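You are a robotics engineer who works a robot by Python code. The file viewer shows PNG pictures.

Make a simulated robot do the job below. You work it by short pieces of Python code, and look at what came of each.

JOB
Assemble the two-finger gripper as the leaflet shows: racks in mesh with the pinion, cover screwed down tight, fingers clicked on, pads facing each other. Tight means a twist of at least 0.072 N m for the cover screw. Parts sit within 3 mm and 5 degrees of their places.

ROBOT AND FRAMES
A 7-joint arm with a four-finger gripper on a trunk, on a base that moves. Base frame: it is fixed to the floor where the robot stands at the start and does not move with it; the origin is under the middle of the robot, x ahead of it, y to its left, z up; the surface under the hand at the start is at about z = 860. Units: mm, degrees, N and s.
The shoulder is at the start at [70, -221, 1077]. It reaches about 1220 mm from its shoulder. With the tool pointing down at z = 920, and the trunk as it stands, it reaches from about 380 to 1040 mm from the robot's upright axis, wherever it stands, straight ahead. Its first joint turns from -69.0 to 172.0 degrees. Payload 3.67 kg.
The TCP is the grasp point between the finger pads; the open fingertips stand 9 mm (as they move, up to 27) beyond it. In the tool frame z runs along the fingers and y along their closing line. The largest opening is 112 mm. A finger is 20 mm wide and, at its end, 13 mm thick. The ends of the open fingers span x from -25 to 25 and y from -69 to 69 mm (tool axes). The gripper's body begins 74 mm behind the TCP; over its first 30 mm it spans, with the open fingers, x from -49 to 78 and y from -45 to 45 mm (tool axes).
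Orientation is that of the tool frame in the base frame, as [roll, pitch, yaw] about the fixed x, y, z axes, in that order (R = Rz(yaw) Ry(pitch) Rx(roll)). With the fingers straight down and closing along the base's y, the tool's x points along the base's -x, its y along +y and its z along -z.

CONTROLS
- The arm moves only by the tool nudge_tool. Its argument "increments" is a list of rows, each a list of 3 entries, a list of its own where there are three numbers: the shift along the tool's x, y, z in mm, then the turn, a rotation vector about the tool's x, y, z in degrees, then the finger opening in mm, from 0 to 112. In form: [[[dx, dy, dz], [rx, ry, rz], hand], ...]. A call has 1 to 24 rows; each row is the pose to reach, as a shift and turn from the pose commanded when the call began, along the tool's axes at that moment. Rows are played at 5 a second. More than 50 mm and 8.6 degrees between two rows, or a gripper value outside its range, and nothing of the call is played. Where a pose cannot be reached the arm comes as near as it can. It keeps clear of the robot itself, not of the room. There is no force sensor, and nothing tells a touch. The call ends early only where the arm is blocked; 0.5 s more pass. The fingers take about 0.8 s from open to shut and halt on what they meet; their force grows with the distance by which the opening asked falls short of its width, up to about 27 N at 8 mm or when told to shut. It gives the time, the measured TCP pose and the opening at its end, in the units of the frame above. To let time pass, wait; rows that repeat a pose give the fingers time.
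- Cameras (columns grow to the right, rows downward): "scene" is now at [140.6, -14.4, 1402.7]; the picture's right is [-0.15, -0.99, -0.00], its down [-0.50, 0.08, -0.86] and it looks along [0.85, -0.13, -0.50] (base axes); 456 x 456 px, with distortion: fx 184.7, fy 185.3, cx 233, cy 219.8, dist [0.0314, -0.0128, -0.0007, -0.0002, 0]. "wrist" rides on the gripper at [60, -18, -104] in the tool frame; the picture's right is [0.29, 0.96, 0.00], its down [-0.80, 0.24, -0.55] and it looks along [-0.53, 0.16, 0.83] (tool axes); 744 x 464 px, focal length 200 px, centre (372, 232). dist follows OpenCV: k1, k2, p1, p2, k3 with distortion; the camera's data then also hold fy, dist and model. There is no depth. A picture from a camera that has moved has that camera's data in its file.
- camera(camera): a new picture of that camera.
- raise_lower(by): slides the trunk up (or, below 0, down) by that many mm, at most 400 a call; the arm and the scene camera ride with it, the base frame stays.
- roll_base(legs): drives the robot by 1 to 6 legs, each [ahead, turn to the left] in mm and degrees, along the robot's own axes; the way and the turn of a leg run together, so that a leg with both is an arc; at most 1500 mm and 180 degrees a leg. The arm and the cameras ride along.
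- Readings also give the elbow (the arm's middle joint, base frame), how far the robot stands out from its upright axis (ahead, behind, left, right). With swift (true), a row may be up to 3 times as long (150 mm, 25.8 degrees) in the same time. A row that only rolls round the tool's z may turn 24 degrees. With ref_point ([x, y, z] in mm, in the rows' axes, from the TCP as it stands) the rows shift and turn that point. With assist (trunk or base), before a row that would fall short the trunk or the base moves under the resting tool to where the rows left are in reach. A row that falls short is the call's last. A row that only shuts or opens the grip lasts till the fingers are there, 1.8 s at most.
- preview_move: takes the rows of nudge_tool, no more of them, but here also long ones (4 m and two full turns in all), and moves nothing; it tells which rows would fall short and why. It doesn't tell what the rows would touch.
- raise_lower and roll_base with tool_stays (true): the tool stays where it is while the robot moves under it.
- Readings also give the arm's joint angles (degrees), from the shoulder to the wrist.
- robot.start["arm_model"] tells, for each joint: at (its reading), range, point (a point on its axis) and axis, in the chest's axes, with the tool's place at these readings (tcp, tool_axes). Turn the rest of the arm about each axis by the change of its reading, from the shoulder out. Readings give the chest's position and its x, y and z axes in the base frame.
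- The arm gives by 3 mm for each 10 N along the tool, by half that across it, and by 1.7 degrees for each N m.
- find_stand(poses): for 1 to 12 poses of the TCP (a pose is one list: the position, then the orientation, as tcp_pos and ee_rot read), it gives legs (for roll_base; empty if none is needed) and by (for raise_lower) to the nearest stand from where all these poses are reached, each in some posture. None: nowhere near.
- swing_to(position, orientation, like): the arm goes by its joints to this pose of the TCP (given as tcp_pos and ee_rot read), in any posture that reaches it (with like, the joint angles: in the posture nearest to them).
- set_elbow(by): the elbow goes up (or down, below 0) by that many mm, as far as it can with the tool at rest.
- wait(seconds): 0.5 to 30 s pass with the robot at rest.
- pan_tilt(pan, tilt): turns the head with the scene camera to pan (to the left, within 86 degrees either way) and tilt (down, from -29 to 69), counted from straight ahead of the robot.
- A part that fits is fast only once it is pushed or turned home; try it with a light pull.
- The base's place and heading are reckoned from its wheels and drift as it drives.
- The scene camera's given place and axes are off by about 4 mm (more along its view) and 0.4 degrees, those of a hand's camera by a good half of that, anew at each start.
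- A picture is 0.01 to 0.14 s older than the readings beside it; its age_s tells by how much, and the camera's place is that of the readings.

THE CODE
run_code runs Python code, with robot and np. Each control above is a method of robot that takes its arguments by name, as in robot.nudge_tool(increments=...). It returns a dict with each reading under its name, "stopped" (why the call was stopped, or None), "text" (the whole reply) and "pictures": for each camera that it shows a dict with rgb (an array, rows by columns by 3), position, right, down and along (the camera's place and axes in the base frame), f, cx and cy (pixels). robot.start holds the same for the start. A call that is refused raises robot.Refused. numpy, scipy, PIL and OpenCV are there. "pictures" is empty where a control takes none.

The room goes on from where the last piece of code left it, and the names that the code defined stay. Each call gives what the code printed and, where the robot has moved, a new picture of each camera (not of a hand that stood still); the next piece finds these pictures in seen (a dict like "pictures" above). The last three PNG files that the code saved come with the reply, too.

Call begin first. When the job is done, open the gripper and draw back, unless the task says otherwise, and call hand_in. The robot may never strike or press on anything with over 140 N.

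Request:
begin()

```text
The code runs in /workdir/runs/start0.
t: 0.0
tcp_pos: [687.6, -255.1, 1132.5]
ee_rot: [-180.0, 0.0, -179.9]
finger_gap: 112.0
joint angles: [163.4, 4.4, -0.1, 103.3, -4.9, -60.1, 1.1]
elbow: [253.7, -262.8, 1563.1]
trunk travel left (down, up): [-525.0, 315.0]
robot x, y, heading: [1.7, -6.2, 0.4]
stands out: [740.0, 280.0, 300.0, 335.0]
chest position: [-1.2, -0.8, 1077.1]
chest axes: [[1.0, 0.0, -0.0001], [0.0, 1.0, 0.0003], [0.0001, -0.0003, 1.0]]
head pan, tilt: [-8.8, 30.1]
at 0 s; pictures: scene, wrist
```

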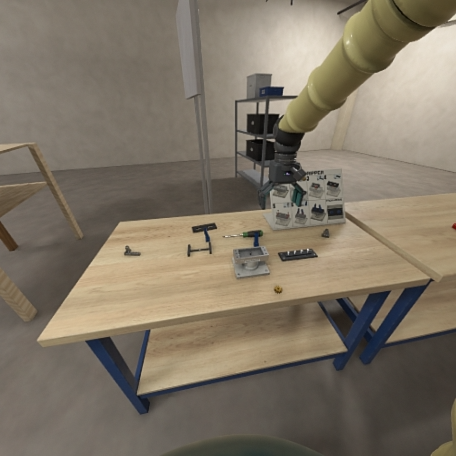

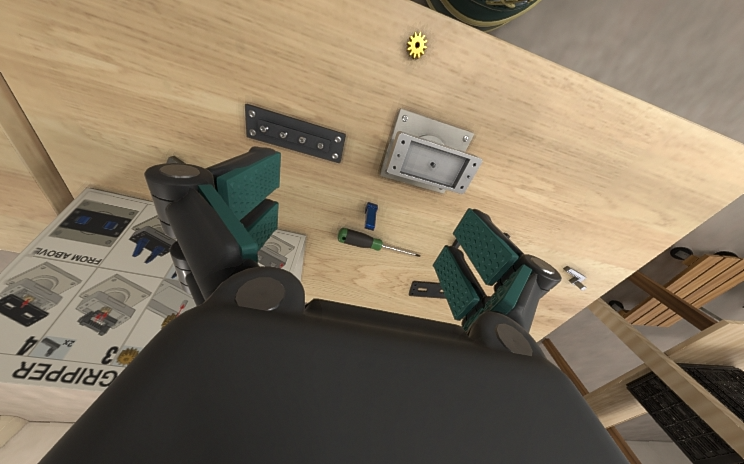

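```python
import numpy as np, cv2, time
from PIL import Image
s=robot.start
for k,v in s.items():
    if k!='pictures': print(k, v)
for c,p in s['pictures'].items():
    print(c, {k:(v if k!='rgb' else v.shape) for k,v in p.items()})
def save(img,name,scale=1,box=None):
    if box is not None:
        x0,y0,x1,y1=box; img=img[y0:y1,x0:x1]
    if scale!=1: img=cv2.resize(img,None,fx=scale,fy=scale,interpolation=cv2.INTER_CUBIC)
    Image.fromarray(img).save(name)
save(s['pictures']['scene']['rgb'],'a.png',5,(100,150,360,320))
save(s['pictures']['wrist']['rgb'],'b.png',2)
```

```text
stopped None
text t: 0.0
tcp_pos: [687.6, -255.1, 1132.5]
ee_rot: [-180.0, 0.0, -179.9]
finger_gap: 112.0
joint angles: [163.4, 4.4, -0.1, 103.3, -4.9, -60.1, 1.1]
elbow: [253.7, -262.8, 1563.1]
trunk travel left (down, up): [-525.0, 315.0]
robot x, y, heading: [1.7, -6.2, 0.4]
stands out: [740.0, 280.0, 300.0, 335.0]
chest position: [-1.2, -0.8, 1077.1]
chest axes: [[1.0, 0.0, -0.0001], [0.0, 1.0, 0.0003], [0.0001, -0.0003, 1.0]]
head pan, tilt: [-8.8, 30.1]
t 0.0
tcp_pos [687.6, -255.1, 1132.5]
ee_rot [-180.0, 0.0, -179.9]
finger_gap 112.0
joint angles [163.4, 4.4, -0.1, 103.3, -4.9, -60.1, 1.1]
elbow [253.7, -262.8, 1563.1]
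trunk travel left (down, up) [-525.0, 315.0]
robot x, y, heading [1.7, -6.2, 0.4]
stands out [740.0, 280.0, 300.0, 335.0]
chest position [-1.2, -0.8, 1077.1]
chest axes [[1.0, 0.0, -0.0001], [0.0, 1.0, 0.0003], [0.0001, -0.0003, 1.0]]
head pan, tilt [-8.8, 30.1]
arm_model {'at': [163.35, 4.41, -0.06, 103.34, -4.86, -60.05, 1.1], 'range': [[-66.0, 170.0], [-23.0, 147.0], [-147.0, 147.0], [2.0, 144.0], [-164.0, 164.0], [-115.0, 115.0], [-172.0, 172.0]], 'point': [[69.8, -135.8, 0.1], [69.8, -221.1, 0.2], [114.4, -233.1, 149.2], [253.3, -261.0, 486.5], [404.6, -261.2, 441.4], [687.4, -255.8, 278.5], [687.4, -255.8, 223.5]], 'axis': [[0.0, -1.0, 0.0003], [0.9581, -0.0001, -0.2863], [0.2855, -0.0766, 0.9553], [0.023, 0.9971, 0.0731], [0.8664, 0.0166, -0.4991], [0.0193, -0.9998, 0.0003], [0.0001, -0.0003, -1.0]], 'slides': [False, False, False, False, False, False, False], 'tcp': [687.4, -255.9, 57.0], 'tool_axes': [[-1.0, -0.0001, -0.0001], [-0.0001, 1.0, -0.0003], [0.0001, -0.0003, -1.0]]}
scene {'position': array([ 140.6,  -14.4, 1402.7]), 'right': array([-1.523e-01, -9.883e-01, -3.000e-04]), 'down': array([-0.4964,  0.0767, -0.8647]), 'along': array([ 0.8546, -0.1315, -0.5023]), 'f': 184.7, 'cx': 233.0, 'cy': 219.8, 'fy': 185.3, 'dist': array([ 0.0314, -0.0128, -0.0007, -0.0002,  0.    ]), 'model': 'radial', 'age_s': 0.021, 'rgb': (456, 456, 3)}
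wrist {'position': array([ 627.7, -274.1, 1236.6]), 'right': array([-2.891e-01,  9.573e-01,  5.000e-04]), 'down': array([0.7975, 0.2405, 0.5534]), 'along': array([ 0.5297,  0.1603, -0.8329]), 'f': 200.4, 'cx': 372.0, 'cy': 232.0, 'age_s': 0.056, 'rgb': (464, 744, 3)}
at 0 s; pictures: a.png, b.png
```

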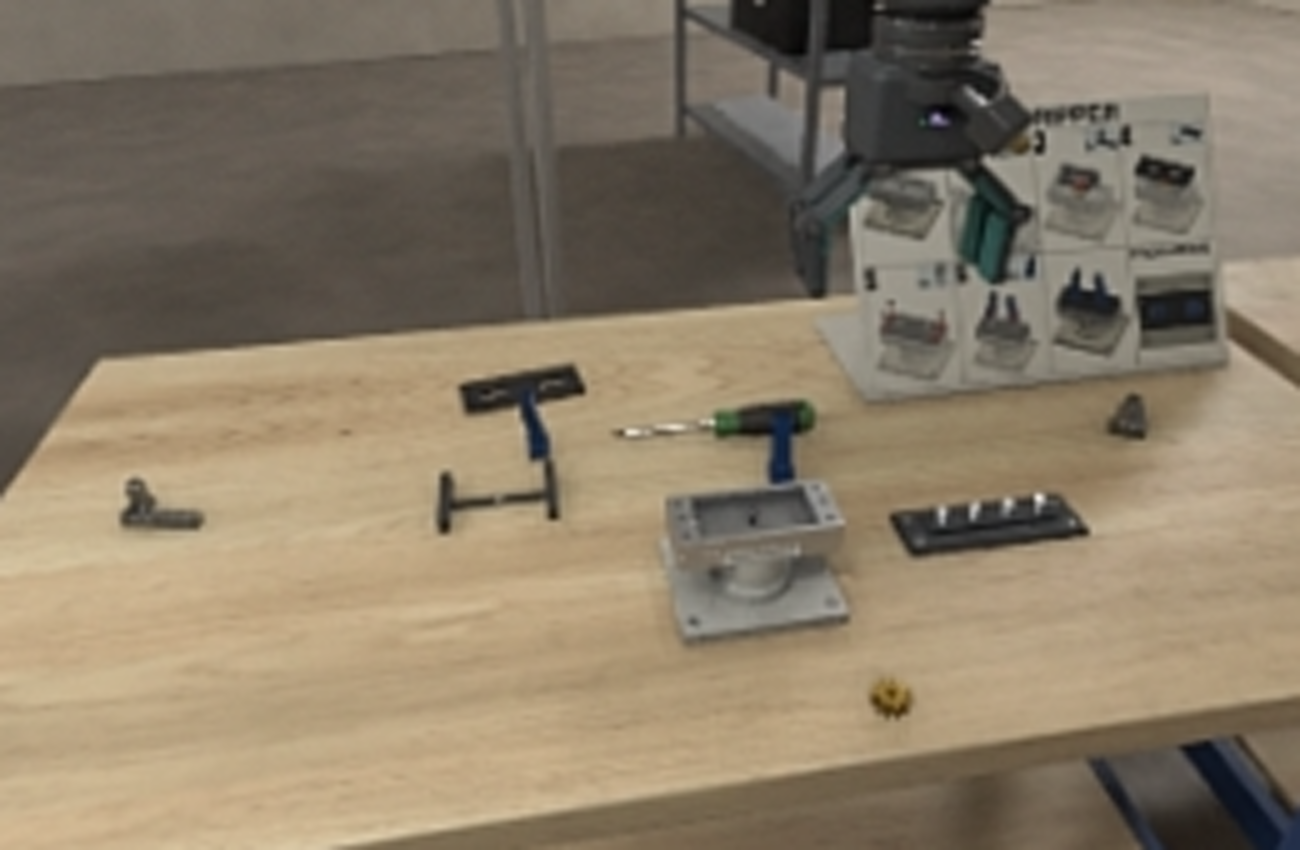

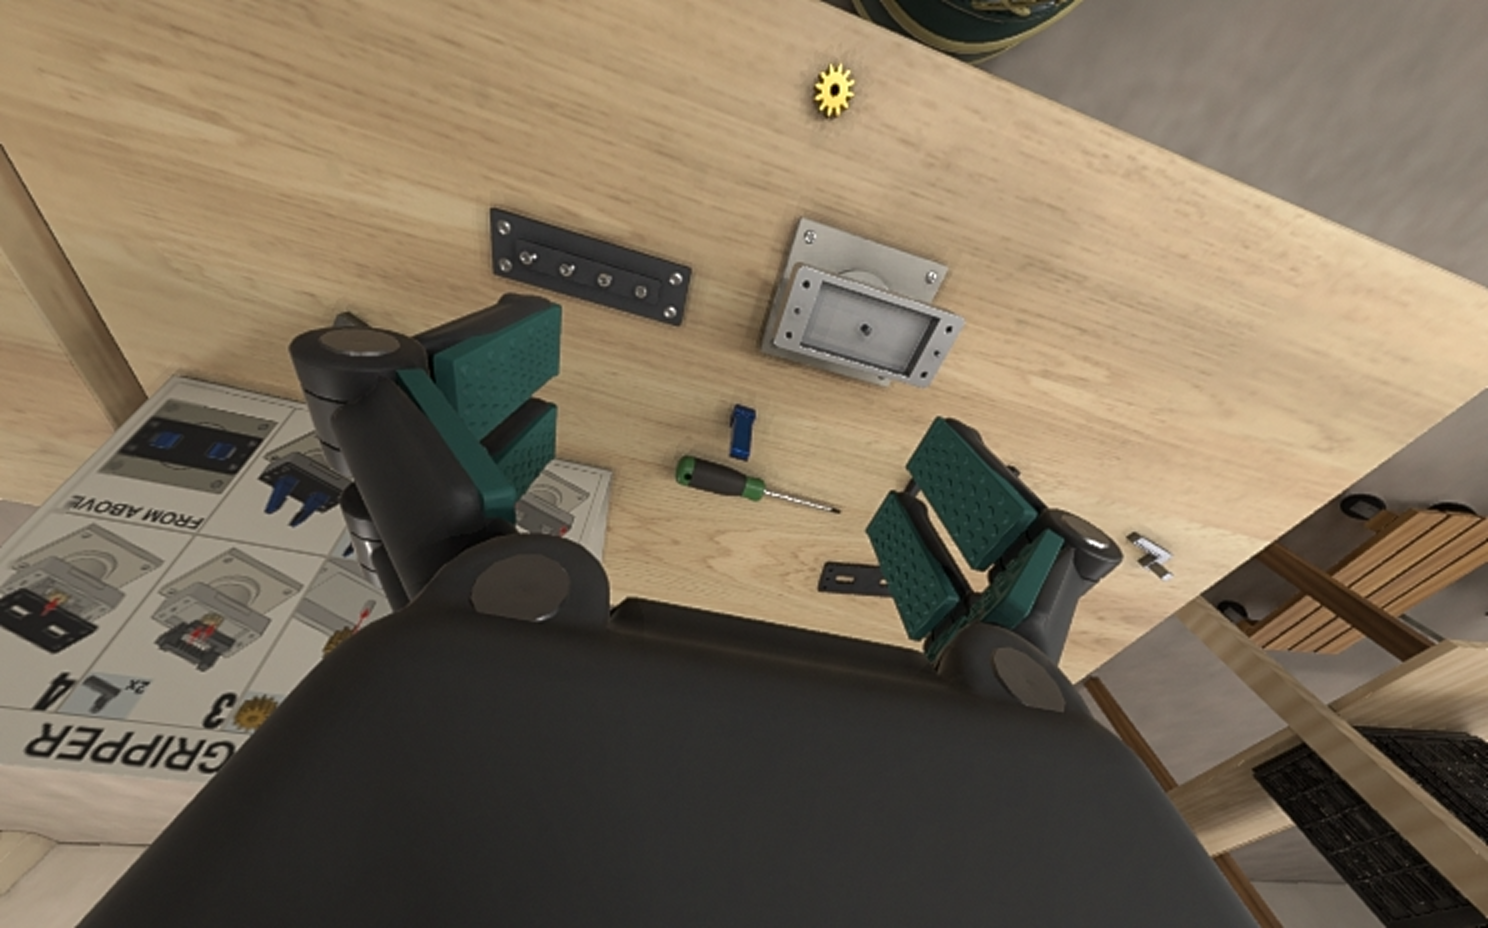

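```python
from scipy.spatial.transform import Rotation as Rot
np.set_printoptions(precision=2,suppress=True,linewidth=160)
def RM(e): return Rot.from_euler('xyz',e,degrees=True).as_matrix()
def EU(R): return Rot.from_matrix(R).as_euler('xyz',degrees=True)
def ray(p,u,v):
    if 'dist' in p:
        K=np.array([[p['f'],0,p['cx']],[0,p['fy'],p['cy']],[0,0,1]])
        x,y=cv2.undistortPoints(np.array([[[u,v]]],float),K,np.array(p['dist']))[0,0]
    else:
        x=(u-p['cx'])/p['f']; y=(v-p['cy'])/p['f']
    d=x*np.array(p['right'])+y*np.array(p['down'])+np.array(p['along'])
    return np.array(p['position'],float),d/np.linalg.norm(d)
def onz(p,u,v,z):
    o,d=ray(p,u,v); return o+d*(z-o[2])/d[2]
def proj(p,P):
    P=np.atleast_2d(np.array(P,float))-p['position']
    c=np.stack([P@p['right'],P@p['down'],P@p['along']],1)
    if 'dist' in p:
        K=np.array([[p['f'],0,p['cx']],[0,p['fy'],p['cy']],[0,0,1]])
        return cv2.projectPoints(c,np.zeros(3),np.zeros(3),K,np.array(p['dist']))[0][:,0]
    return np.stack([p['cx']+p['f']*c[:,0]/c[:,2],p['cy']+p['f']*c[:,1]/c[:,2]],1)
def tri(obs):
    A=np.zeros((3,3));b=np.zeros(3)
    for p,u,v in obs:
        o,d=ray(p,u,v);M=np.eye(3)-np.outer(d,d);A+=M;b+=M@o
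    X=np.linalg.solve(A,b)
    return X,[np.round(proj(p,X)[0]-[u,v],1) for p,u,v in obs]
S0=s['pictures']['scene'];W0=s['pictures']['wrist']
sc=lambda x,y:(100+x/5,150+y/5)
for n,(x,y) in dict(pinion=(890,697),housing=(755,518),screws=(990,520),rackL=(160,515),rackR=(1130,420),H=(497,498),cover=(522,388),finger1=(535,425),finger2=(780,450),driver=(765,415),leafL=(868,402),leafR=(1226,365),leafTopR=(1210,95)).items():
    print(n,onz(S0,*sc(x,y),860))
print(tri([(S0,*sc(890,697)),(W0,835/2,90/2)]))
print(tri([(S0,*sc(755,518)),(W0,866/2,329/2)]))
print(tri([(S0,*sc(1226,365)),(W0,178/2,376/2)]))
print(tri([(S0,*sc(868,402)),(W0,612/2,470/2)]))
```

```text
pinion [ 556.09 -239.48  860.  ]
housing [ 756.8  -190.18  860.  ]
screws [ 723.1  -394.93  860.  ]
rackL [842.96 331.27 860.  ]
rackR [ 847.66 -606.28  860.  ]
H [819.95  36.64 860.  ]
cover [1004.34   10.42  860.  ]
finger1 [931.55  -1.33 860.  ]
finger2 [ 851.6  -238.32  860.  ]
driver [ 913.16 -238.65  860.  ]
leafL [ 920.33 -352.79  860.  ]
leafR [ 931.66 -774.71  860.  ]
leafTopR [ 1961.81 -1489.9    860.  ]
(array([ 550.36, -234.09,  868.74]), [array([-0.6, -0.2]), array([-0.9, -1.4])])
(array([ 677.99, -165.39,  931.54]), [array([-0.6, -0.4]), array([-0.9, -1.4])])
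(array([ 931.84, -772.64,  857.77]), [array([-0.5,  0.4]), array([-2.6,  0.1])])
(array([ 907.45, -343.72,  871.1 ]), [array([-0.6, -0.3]), array([-1.1, -1.1])])
at 0 s; pictures: none, as the robot has not moved
```

```python
class St: pass
st=St(); st.P=np.array(s['tcp_pos'],float); st.R=RM(s['ee_rot']); st.g=112.; st.last=s
def down(yaw=0):  # fingers down, tool turned by yaw about base z from the start attitude
    return Rot.from_euler('z',yaw,degrees=True).as_matrix()@np.diag([-1.,1,-1])
def Rax(ax,a): return Rot.from_rotvec(np.array(ax,float)/np.linalg.norm(ax)*np.radians(a)).as_matrix()
def interp(P0,R0,P1,R1,step,astep,g):
    rv=Rot.from_matrix(R0.T@R1).as_rotvec(); a=np.degrees(np.linalg.norm(rv))
    n=max(1,int(np.ceil(max(np.linalg.norm(P1-P0)/step,a/astep)-1e-6)))
    return [(P0+(P1-P0)*i/n,R0@Rot.from_rotvec(rv*i/n).as_matrix(),g) for i in range(1,n+1)]
def rows_of(path):
    return [[[float(x) for x in st.R.T@(P-st.P)],[float(x) for x in np.degrees(Rot.from_matrix(st.R.T@R).as_rotvec())],float(g)] for P,R,g in path]
def report(r):
    Pm=np.array(r['tcp_pos']);Rm=RM(r['ee_rot'])
    print('t',r['t'],'tcp',Pm,'err',Pm-st.P,'rerr',np.degrees(Rot.from_matrix(Rm@st.R.T).as_rotvec()),'gap',r['finger_gap'],'J',np.array(r['joint angles']).round(0),'STOP '+str(r['stopped']) if r['stopped'] else '')
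def play(path,quiet=False,**kw):
    r=None
    for i in range(0,len(path),24):
        ch=path[i:i+24]
        r=robot.nudge_tool(increments=rows_of(ch),**kw)
        st.P,st.R,st.g=ch[-1][0].copy(),ch[-1][1].copy(),ch[-1][2]; st.last=r
        if r['stopped']:
            print(r['text']); report(r)
            st.P=np.array(r['tcp_pos'],float); st.R=RM(r['ee_rot'])
            raise RuntimeError('stopped: '+str(r['stopped']))
    if not quiet: report(r)
    return r
def go(P=None,R=None,g=None,step=35,astep=7.5,quiet=False,**kw):
    P=st.P if P is None else np.array(P,float); R=st.R if R is None else R; g=st.g if g is None else g
    return play(interp(st.P,st.R,P,R,step,astep,g),quiet=quiet,**kw)
def prev(*poses):
    r=robot.preview_move(increments=rows_of([(np.array(P,float),R,st.g) for P,R in poses])); print(r['text']); return r
Rl=Rax([0,1,0],-60)@down(0)
prev(([700,-450,1130],down(0)),([800,-560,1060],Rl))
```

```text
every row is in reach
at 0 s; pictures: scene, wrist
```

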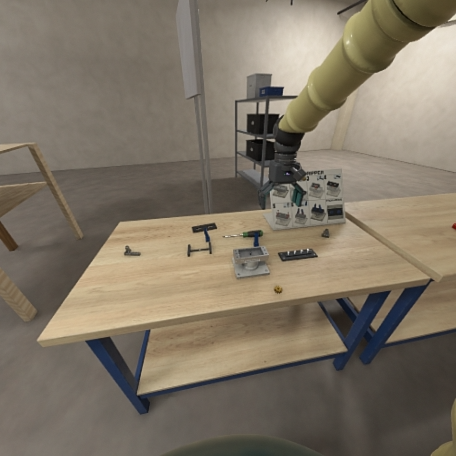

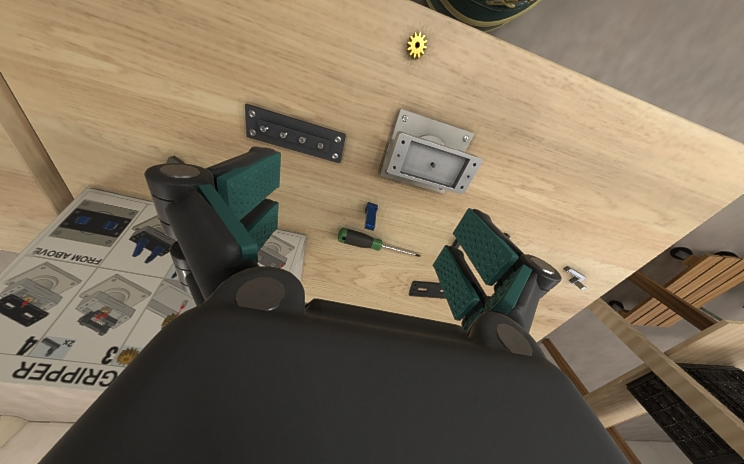

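```python
go([700,-450,1130],down(0)); go([790,-560,1060],Rl)
def cam(c='wrist'): return robot.camera(camera=c)['pictures'][c]
L1=cam()
save(L1['rgb'][::-1,::-1].copy(),'a.png',2)
```

```text
t 1.9 tcp [ 700.  -452.1 1130.5] err [ 0.  -2.1  0.5] rerr [0.1 0.  0.1] gap 112.0 J [161.  16. -11.  96. -12. -63. -10.] 
t 4.0 tcp [ 789.  -560.5 1062.4] err [-1.  -0.5  2.4] rerr [ 0.05 -0.   -0.01] gap 112.0 J [166.  40. -14. 110. -22.   9. -20.]
at 4 s; pictures: scene, wrist, a.png
```

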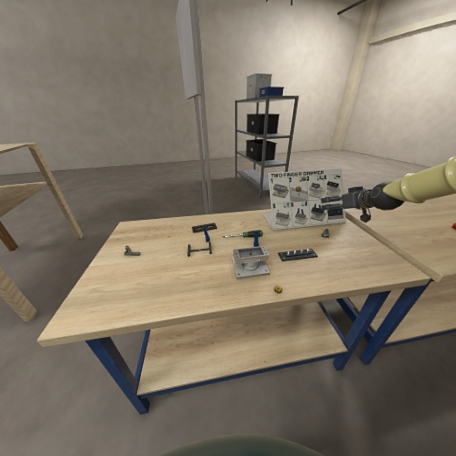

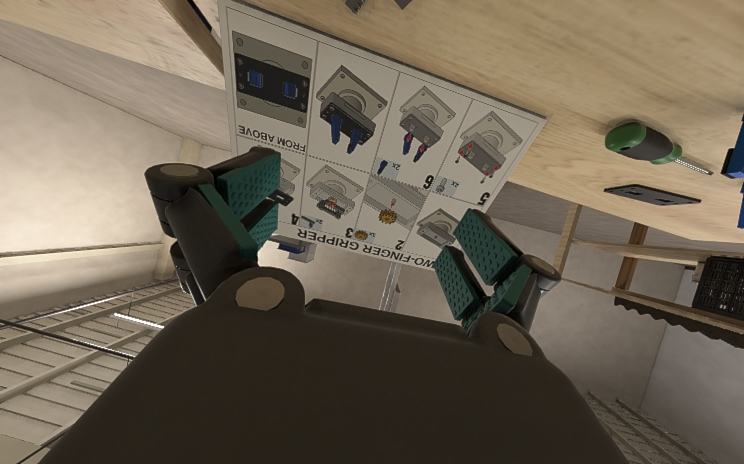

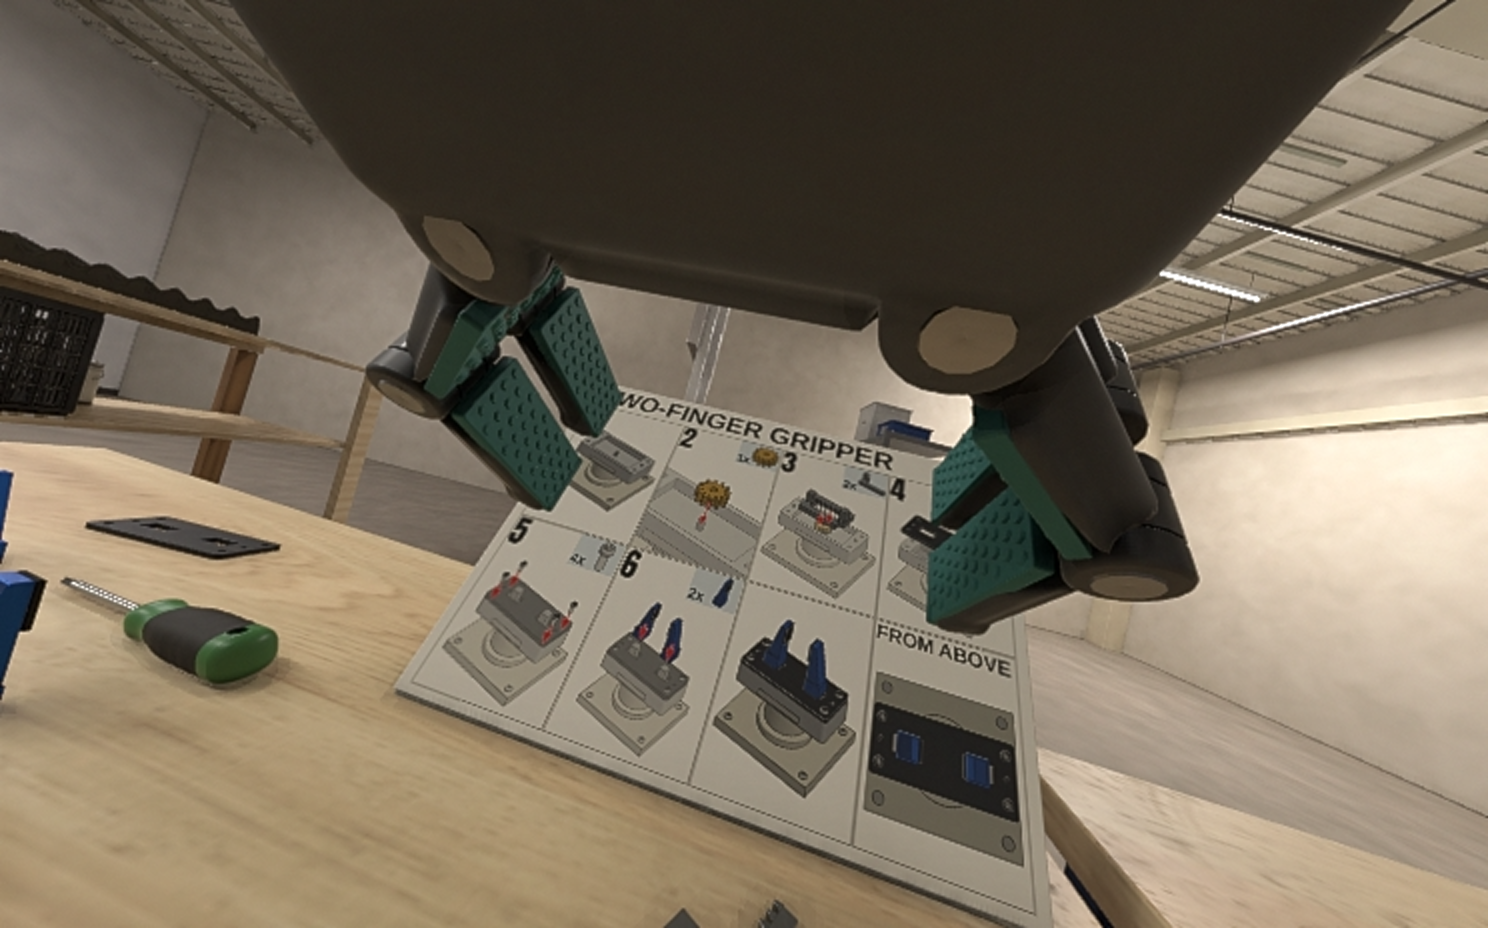

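```python
S1=cam('scene')
fl=lambda x,y:(743.25-x/2,463.25-y/2)
print(tri([(W0,612/2,470/2),(L1,*fl(397,690))]))
print(tri([(S0,*sc(868,402)),(L1,*fl(397,690))]))
# FROM ABOVE blue fingers
print(tri([(W0,166/2,440/2),(L1,*fl(978,770))]))
print(tri([(W0,221/2,451/2),(L1,*fl(908,747))]))
print(tri([(W0,258/2,712/2),(L1,*fl(765,456))]))
print(tri([(W0,100/2,692/2),(L1,*fl(868,482))]))
```

```text
(array([ 917.96, -343.17,  862.04]), [array([-0.2,  0.3]), array([ 0.7, -0.5])])
(array([ 912.18, -349.  ,  866.66]), [array([-0. , -0.1]), array([ 0.5, -0.6])])
(array([ 956.48, -725.83,  920.12]), [array([-0.4,  0.2]), array([ 0.3, -0.3])])
(array([ 955.71, -682.43,  919.99]), [array([-0.2,  0.1]), array([ 0.2, -0.2])])
(array([1047.07, -534.63, 1087.57]), [array([-1. ,  0.6]), array([ 0.4, -0.4])])
(array([1044.84, -631.88, 1087.39]), [array([-0.4,  0.2]), array([ 0.1, -0.1])])
at 4 s; pictures: none, as the robot has not moved
```

```python
up=np.array([0.49,0,0.872]); nrm=np.array([-0.872,0,0.49]); O=np.array([920,-343,862.])
def rect(p,O,ex,ey,w,h,sc):
    xs,ys=np.meshgrid((np.arange(int(w*sc))+.5)/sc,(np.arange(int(h*sc))+.5)/sc)
    P=np.array(O)+xs.reshape(-1,1)*np.array(ex)+ys.reshape(-1,1)*np.array(ey)
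    uv=proj(p,P).astype(np.float32).reshape(xs.shape+(2,))
    return cv2.remap(p['rgb'],uv[...,0],uv[...,1],cv2.INTER_CUBIC)
CAMT=np.array([60,-18,-104.])
LL={}
for nm,(yy,ss) in dict(tl=(110,205),tr=(320,205),br=(320,75),bl=(110,75)).items():
    C=O+np.array([0,-yy,0])+up*(ss-15)+nrm*170
    go(C-Rl@CAMT,Rl)
    p=cam(); LL[nm]=p
    save(rect(p,O+np.array([0,-(yy-115),0])+up*(ss+75),[0,-1,0],-up,230,150,5),f'L{nm}.png')
im=[np.array(Image.open(f'L{n}.png')) for n in ['tl','tr','bl','br']]
save(np.vstack(im[:2]),'a.png'); save(np.vstack(im[2:]),'b.png')
import os
for n in ['tl','tr','bl','br']: os.remove(f'L{n}.png')
```

```text
t 5.9 tcp [ 986.3 -436.6 1112.4] err [ 1.37 -1.6   1.46] rerr [ 0.1   0.1  -0.23] gap 112.0 J [146.  23.   1.  88. -12.   2. -11.] 
t 7.6 tcp [ 985.8 -644.5 1111.4] err [0.87 0.5  0.46] rerr [ 0.1   0.1  -0.03] gap 112.0 J [142.  44.  10.  72. -21. -12. -24.] 
t 9.1 tcp [ 920.5 -646.7  997.8] err [-0.73 -1.7   0.22] rerr [ 0.1  -0.   -0.13] gap 112.0 J [143.  50.   5.  85. -23.  -0. -26.] 
t 11.4 tcp [ 922.6 -435.7  998.5] err [ 1.37 -0.7   0.92] rerr [ 0.1  -0.   -0.13] gap 112.0 J [144.  27.   0. 101. -10.  16. -18.]
at 11 s; pictures: scene, wrist, a.png, b.png
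```

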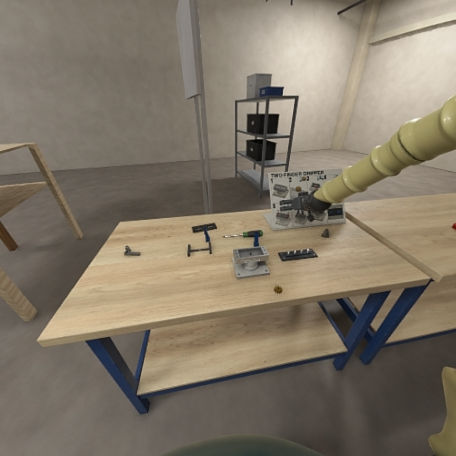

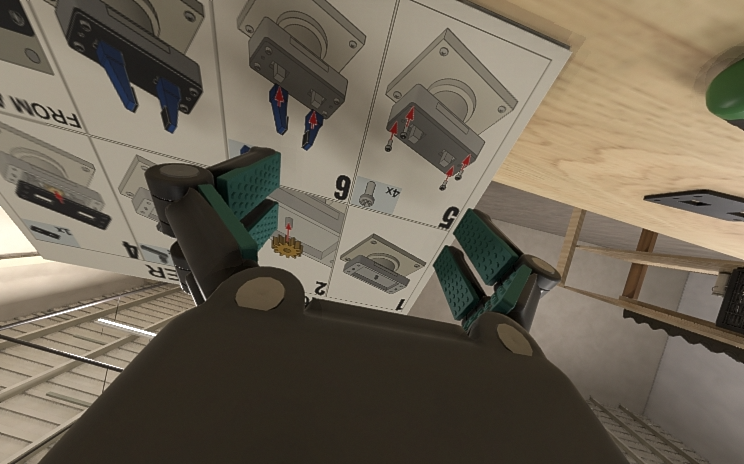

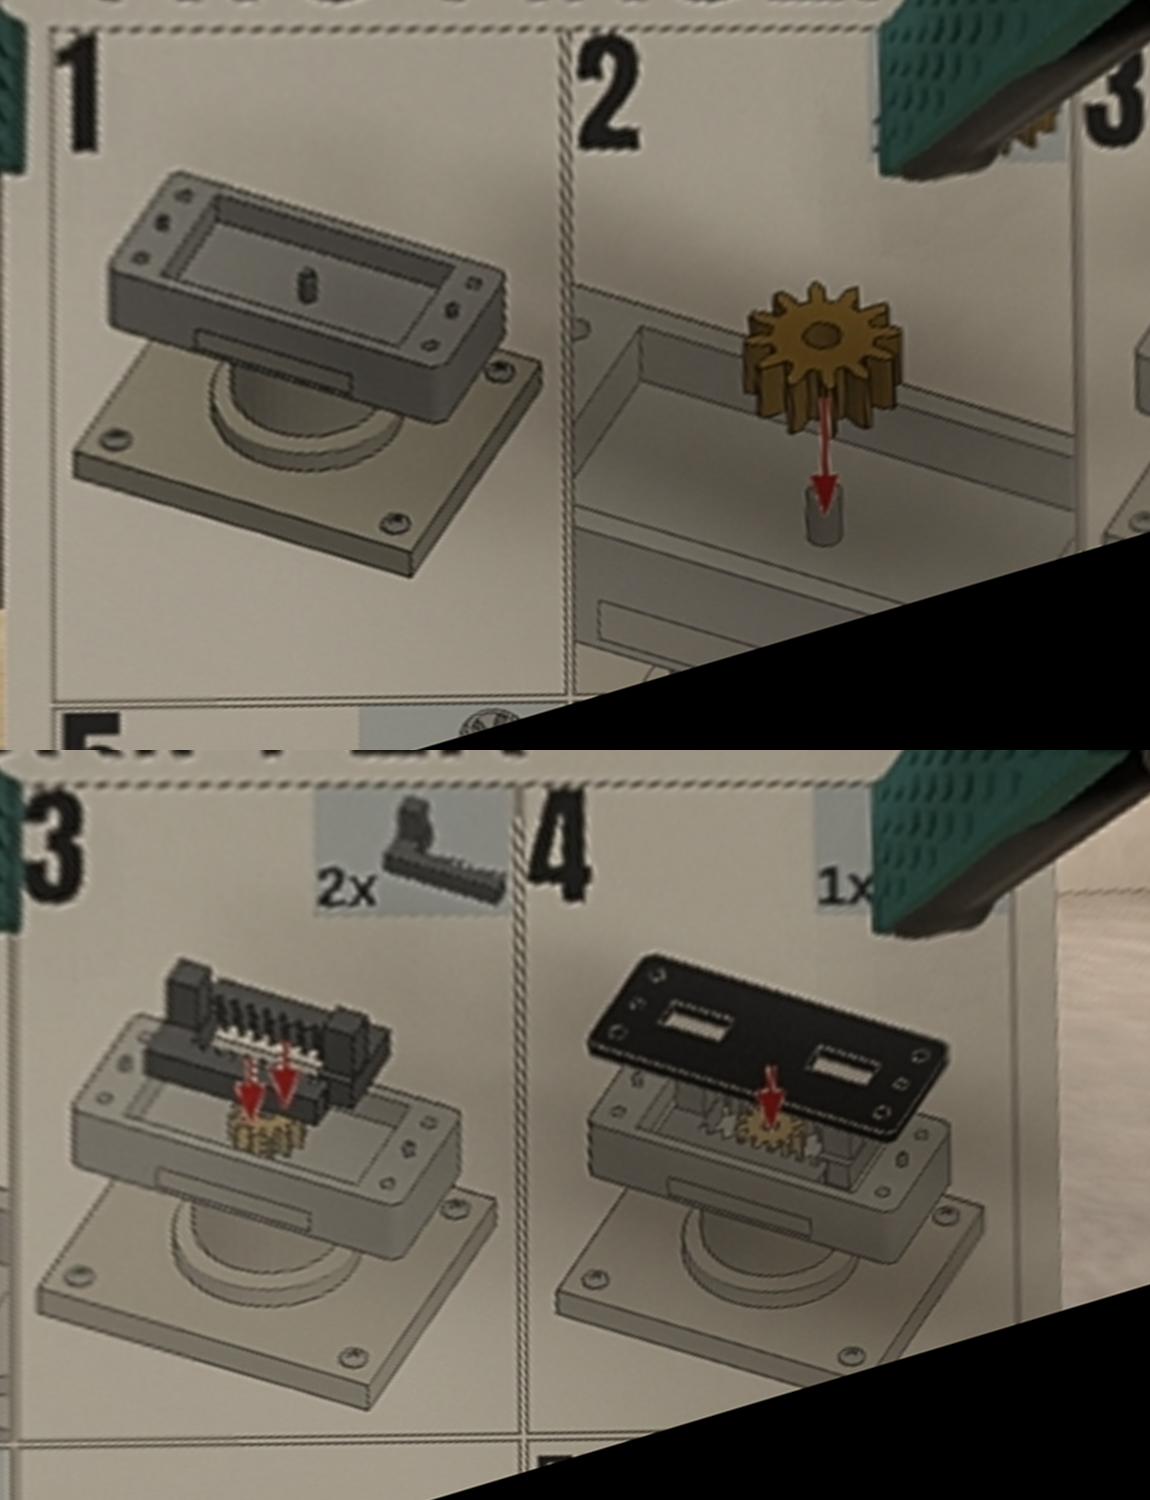

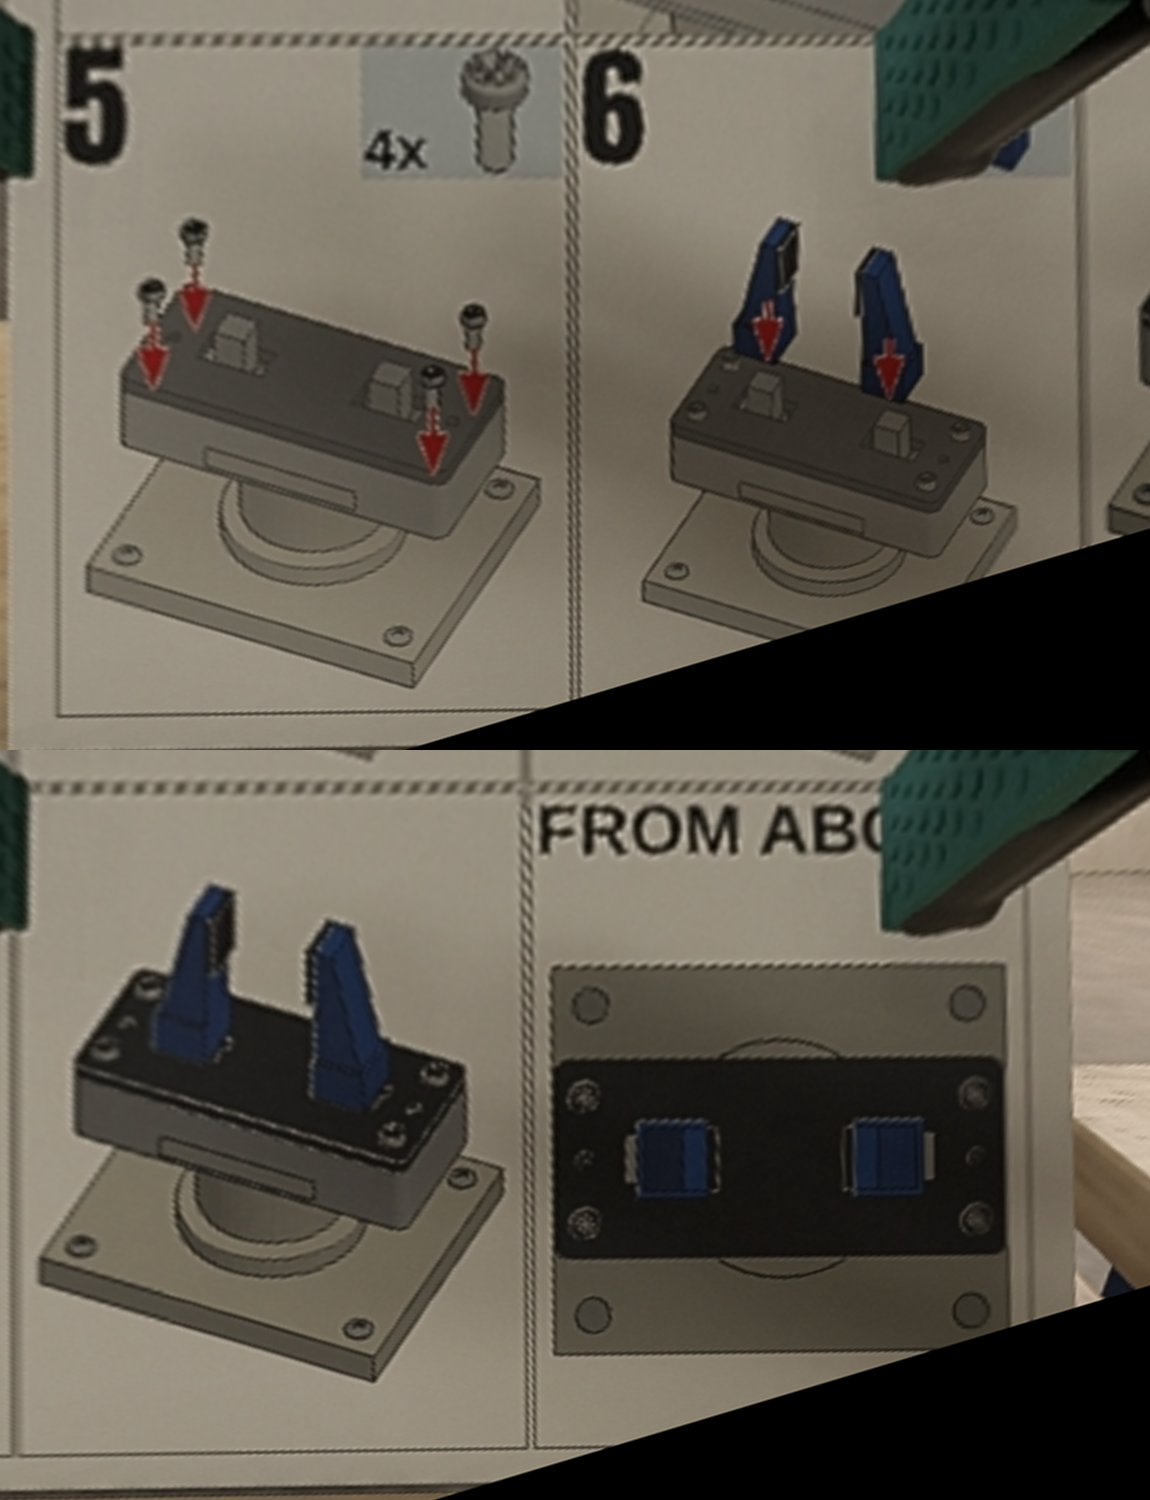

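```python
go([800,-480,1060],Rl)
go([830,-590,960],down(0))
V={}
V['rackR']=cam()
def top(p,c,z,half=60,sc=8,hy=None):
    hy=half if hy is None else hy
    # picture up = +x, picture right = -y
    return rect(p,[c[0]+half,c[1]+hy,z],[0,-1,0],[-1,0,0],2*hy,2*half,sc)
save(top(V['rackR'],[840,-600],865),'a.png')
go([830,-590,1000]);go([720,-390,1000]);go([720,-390,950])
V['screws']=cam()
save(top(V['screws'],[715,-390],875,60,7,100),'b.png')
go([720,-390,1020]); go([680,-165,1020]); go([680,-165,1000])
V['hous']=cam()
save(top(V['hous'],[678,-165],930,70,7,90),'c.png')
```

```text
t 13.5 tcp [ 798.  -480.2 1062.7] err [-2.  -0.2  2.7] rerr [ 0.1  -0.   -0.13] gap 112.0 J [162.  32. -10. 115. -13.  14. -20.] 
t 16.3 tcp [ 829.7 -590.7  959.7] err [-0.3 -0.7 -0.3] rerr [ 0.2  0.1 -0. ] gap 112.0 J [136.  24. -11.  72. -10. -60. -19.] 
t 17.9 tcp [ 828.6 -591.1 1001.7] err [-1.4 -1.1  1.7] rerr [ 0.1 -0.  -0.1] gap 112.0 J [138.  24. -11.  71. -10. -63. -19.] 
t 19.9 tcp [ 719.3 -392.8 1000. ] err [-0.7 -2.8  0. ] rerr [ 0.1 -0.  -0.1] gap 112.0 J [152.  11.  -9. 102.  -7. -49.  -8.] 
t 20.8 tcp [ 719.3 -392.8  952.5] err [-0.7 -2.8  2.5] rerr [ 0.2  0.1 -0.1] gap 112.0 J [149.  12.  -9. 103.  -8. -44.  -8.] 
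t 22.2 tcp [ 721.3 -391.5 1021.3] err [ 1.3 -1.5  1.3] rerr [ 0.1 -0.  -0.1] gap 112.0 J [154.  11.  -9. 101.  -7. -51.  -8.] 
t 24.1 tcp [ 680.3 -164.7 1021.3] err [0.3 0.3 1.3] rerr [-0.2  0.1 -0.1] gap 112.0 J [157.  -3.   4. 110.   2. -47.   4.] 
t 24.7 tcp [ 680.  -165.1 1000. ] err [ 0.  -0.1  0. ] rerr [ 0.1  0.1 -0.2] gap 112.0 J [156.  -3.   4. 111.   2. -45.   4.]
at 25 s; pictures: scene, wrist, a.png, b.png, c.png
```

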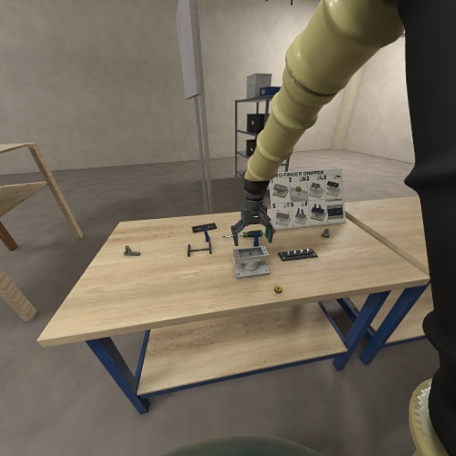

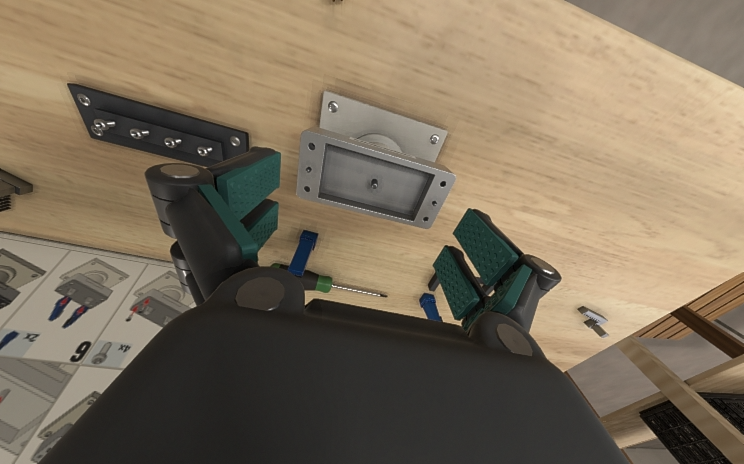

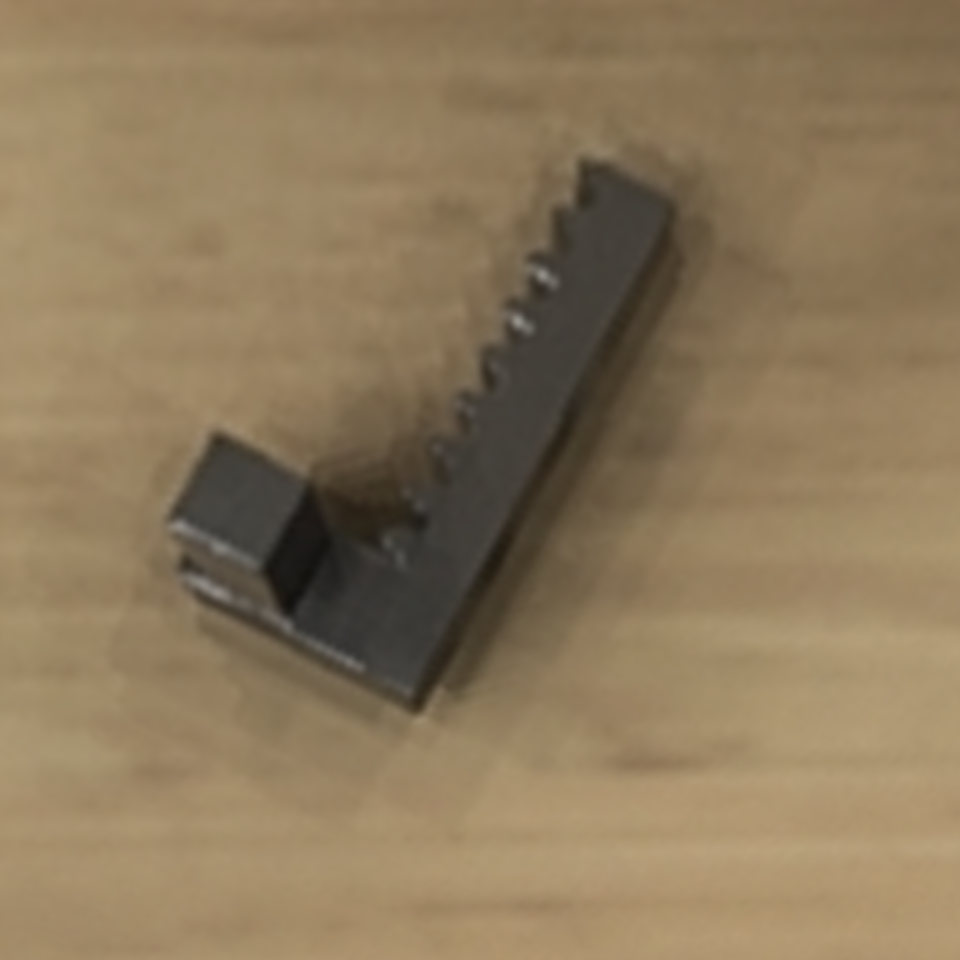

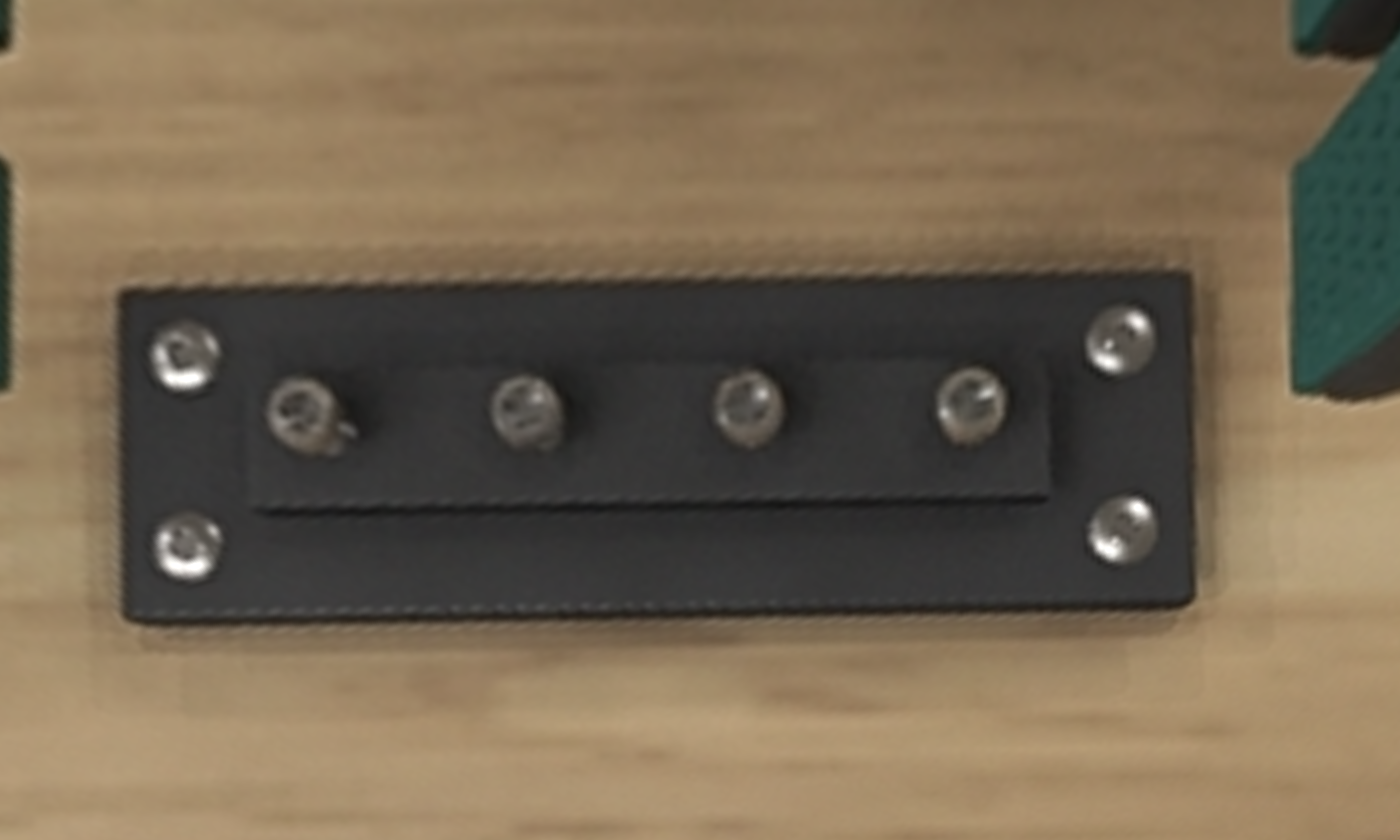

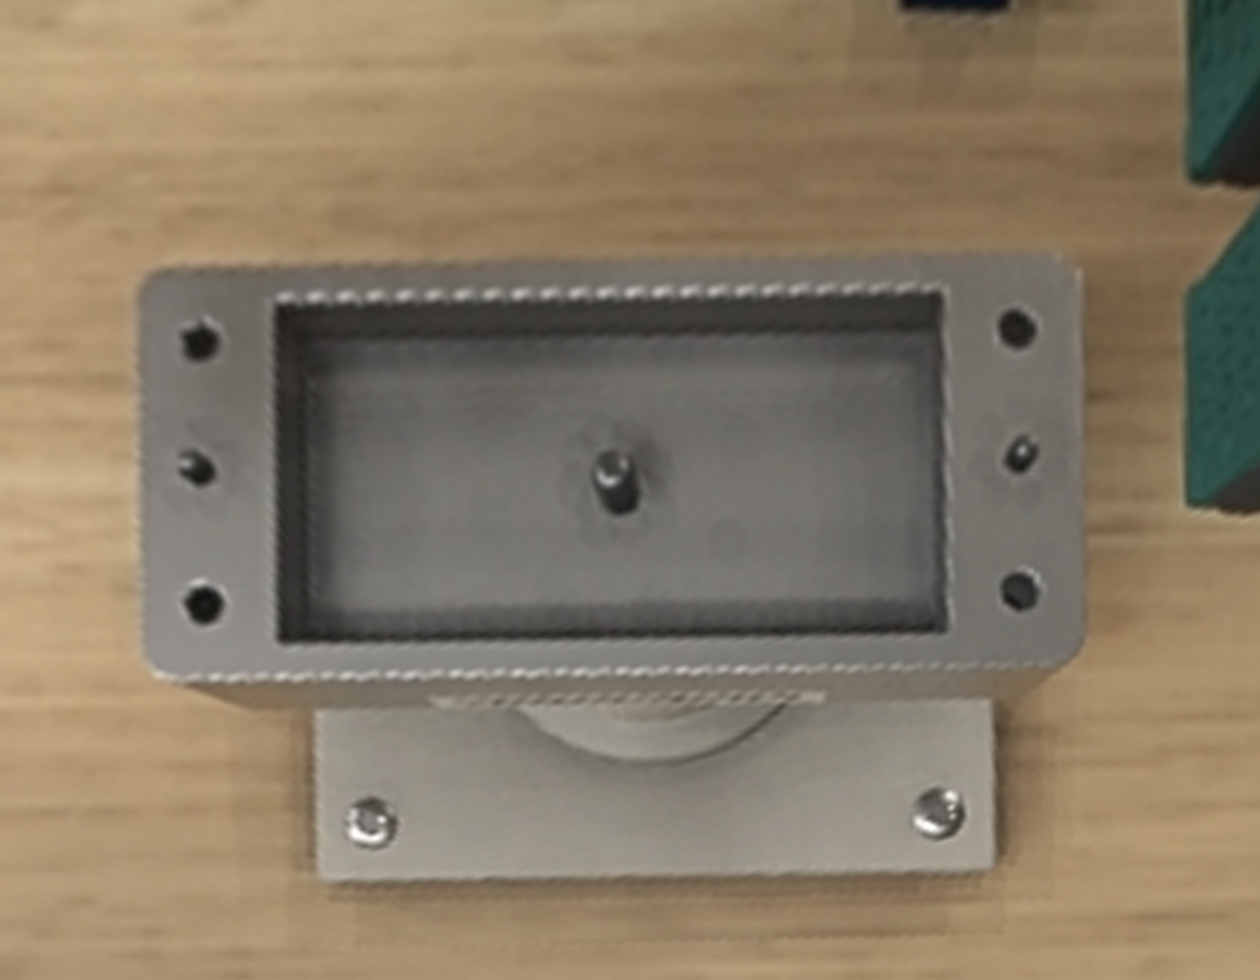

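```python
go([700,-165,1020]);go([860,-200,1000])
V['drv']=cam()
save(top(V['drv'],[880,-190],872,80,5,130),'a.png')
go([900,10,1000])
V['cov']=cam()
save(top(V['cov'],[910,15],865,140,4,110),'b.png')
go([830,300,980])
V['rackL']=cam()
save(top(V['rackL'],[835,320],865),'c.png')
```

```text
t 25.2 tcp [ 699.9 -163.  1021.5] err [-0.1  2.   1.5] rerr [ 0.1  0.1 -0.2] gap 112.0 J [156.  -3.   4. 107.   2. -48.   4.] 
t 26.7 tcp [ 860.5 -201.6 1000.9] err [ 0.5 -1.6  0.9] rerr [ 0.1  0.3 -0.1] gap 112.0 J [139.  -1.   1.  82.  -0. -58.   2.] 
t 28.5 tcp [ 899.3    8.4 1000. ] err [-0.7 -1.6  0. ] rerr [ 0.   0.1 -0.2] gap 112.0 J [133. -14.   7.  67.   4. -65.  13.] 
t 30.9 tcp [832.4 298.1 980.6] err [ 2.4 -1.9  0.6] rerr [ 0.1 -0.  -0.2] gap 112.0 J [122. -19.  40.  52. -26. -73.  46.]
at 31 s; pictures: scene, wrist, a.png, b.png, c.png
```

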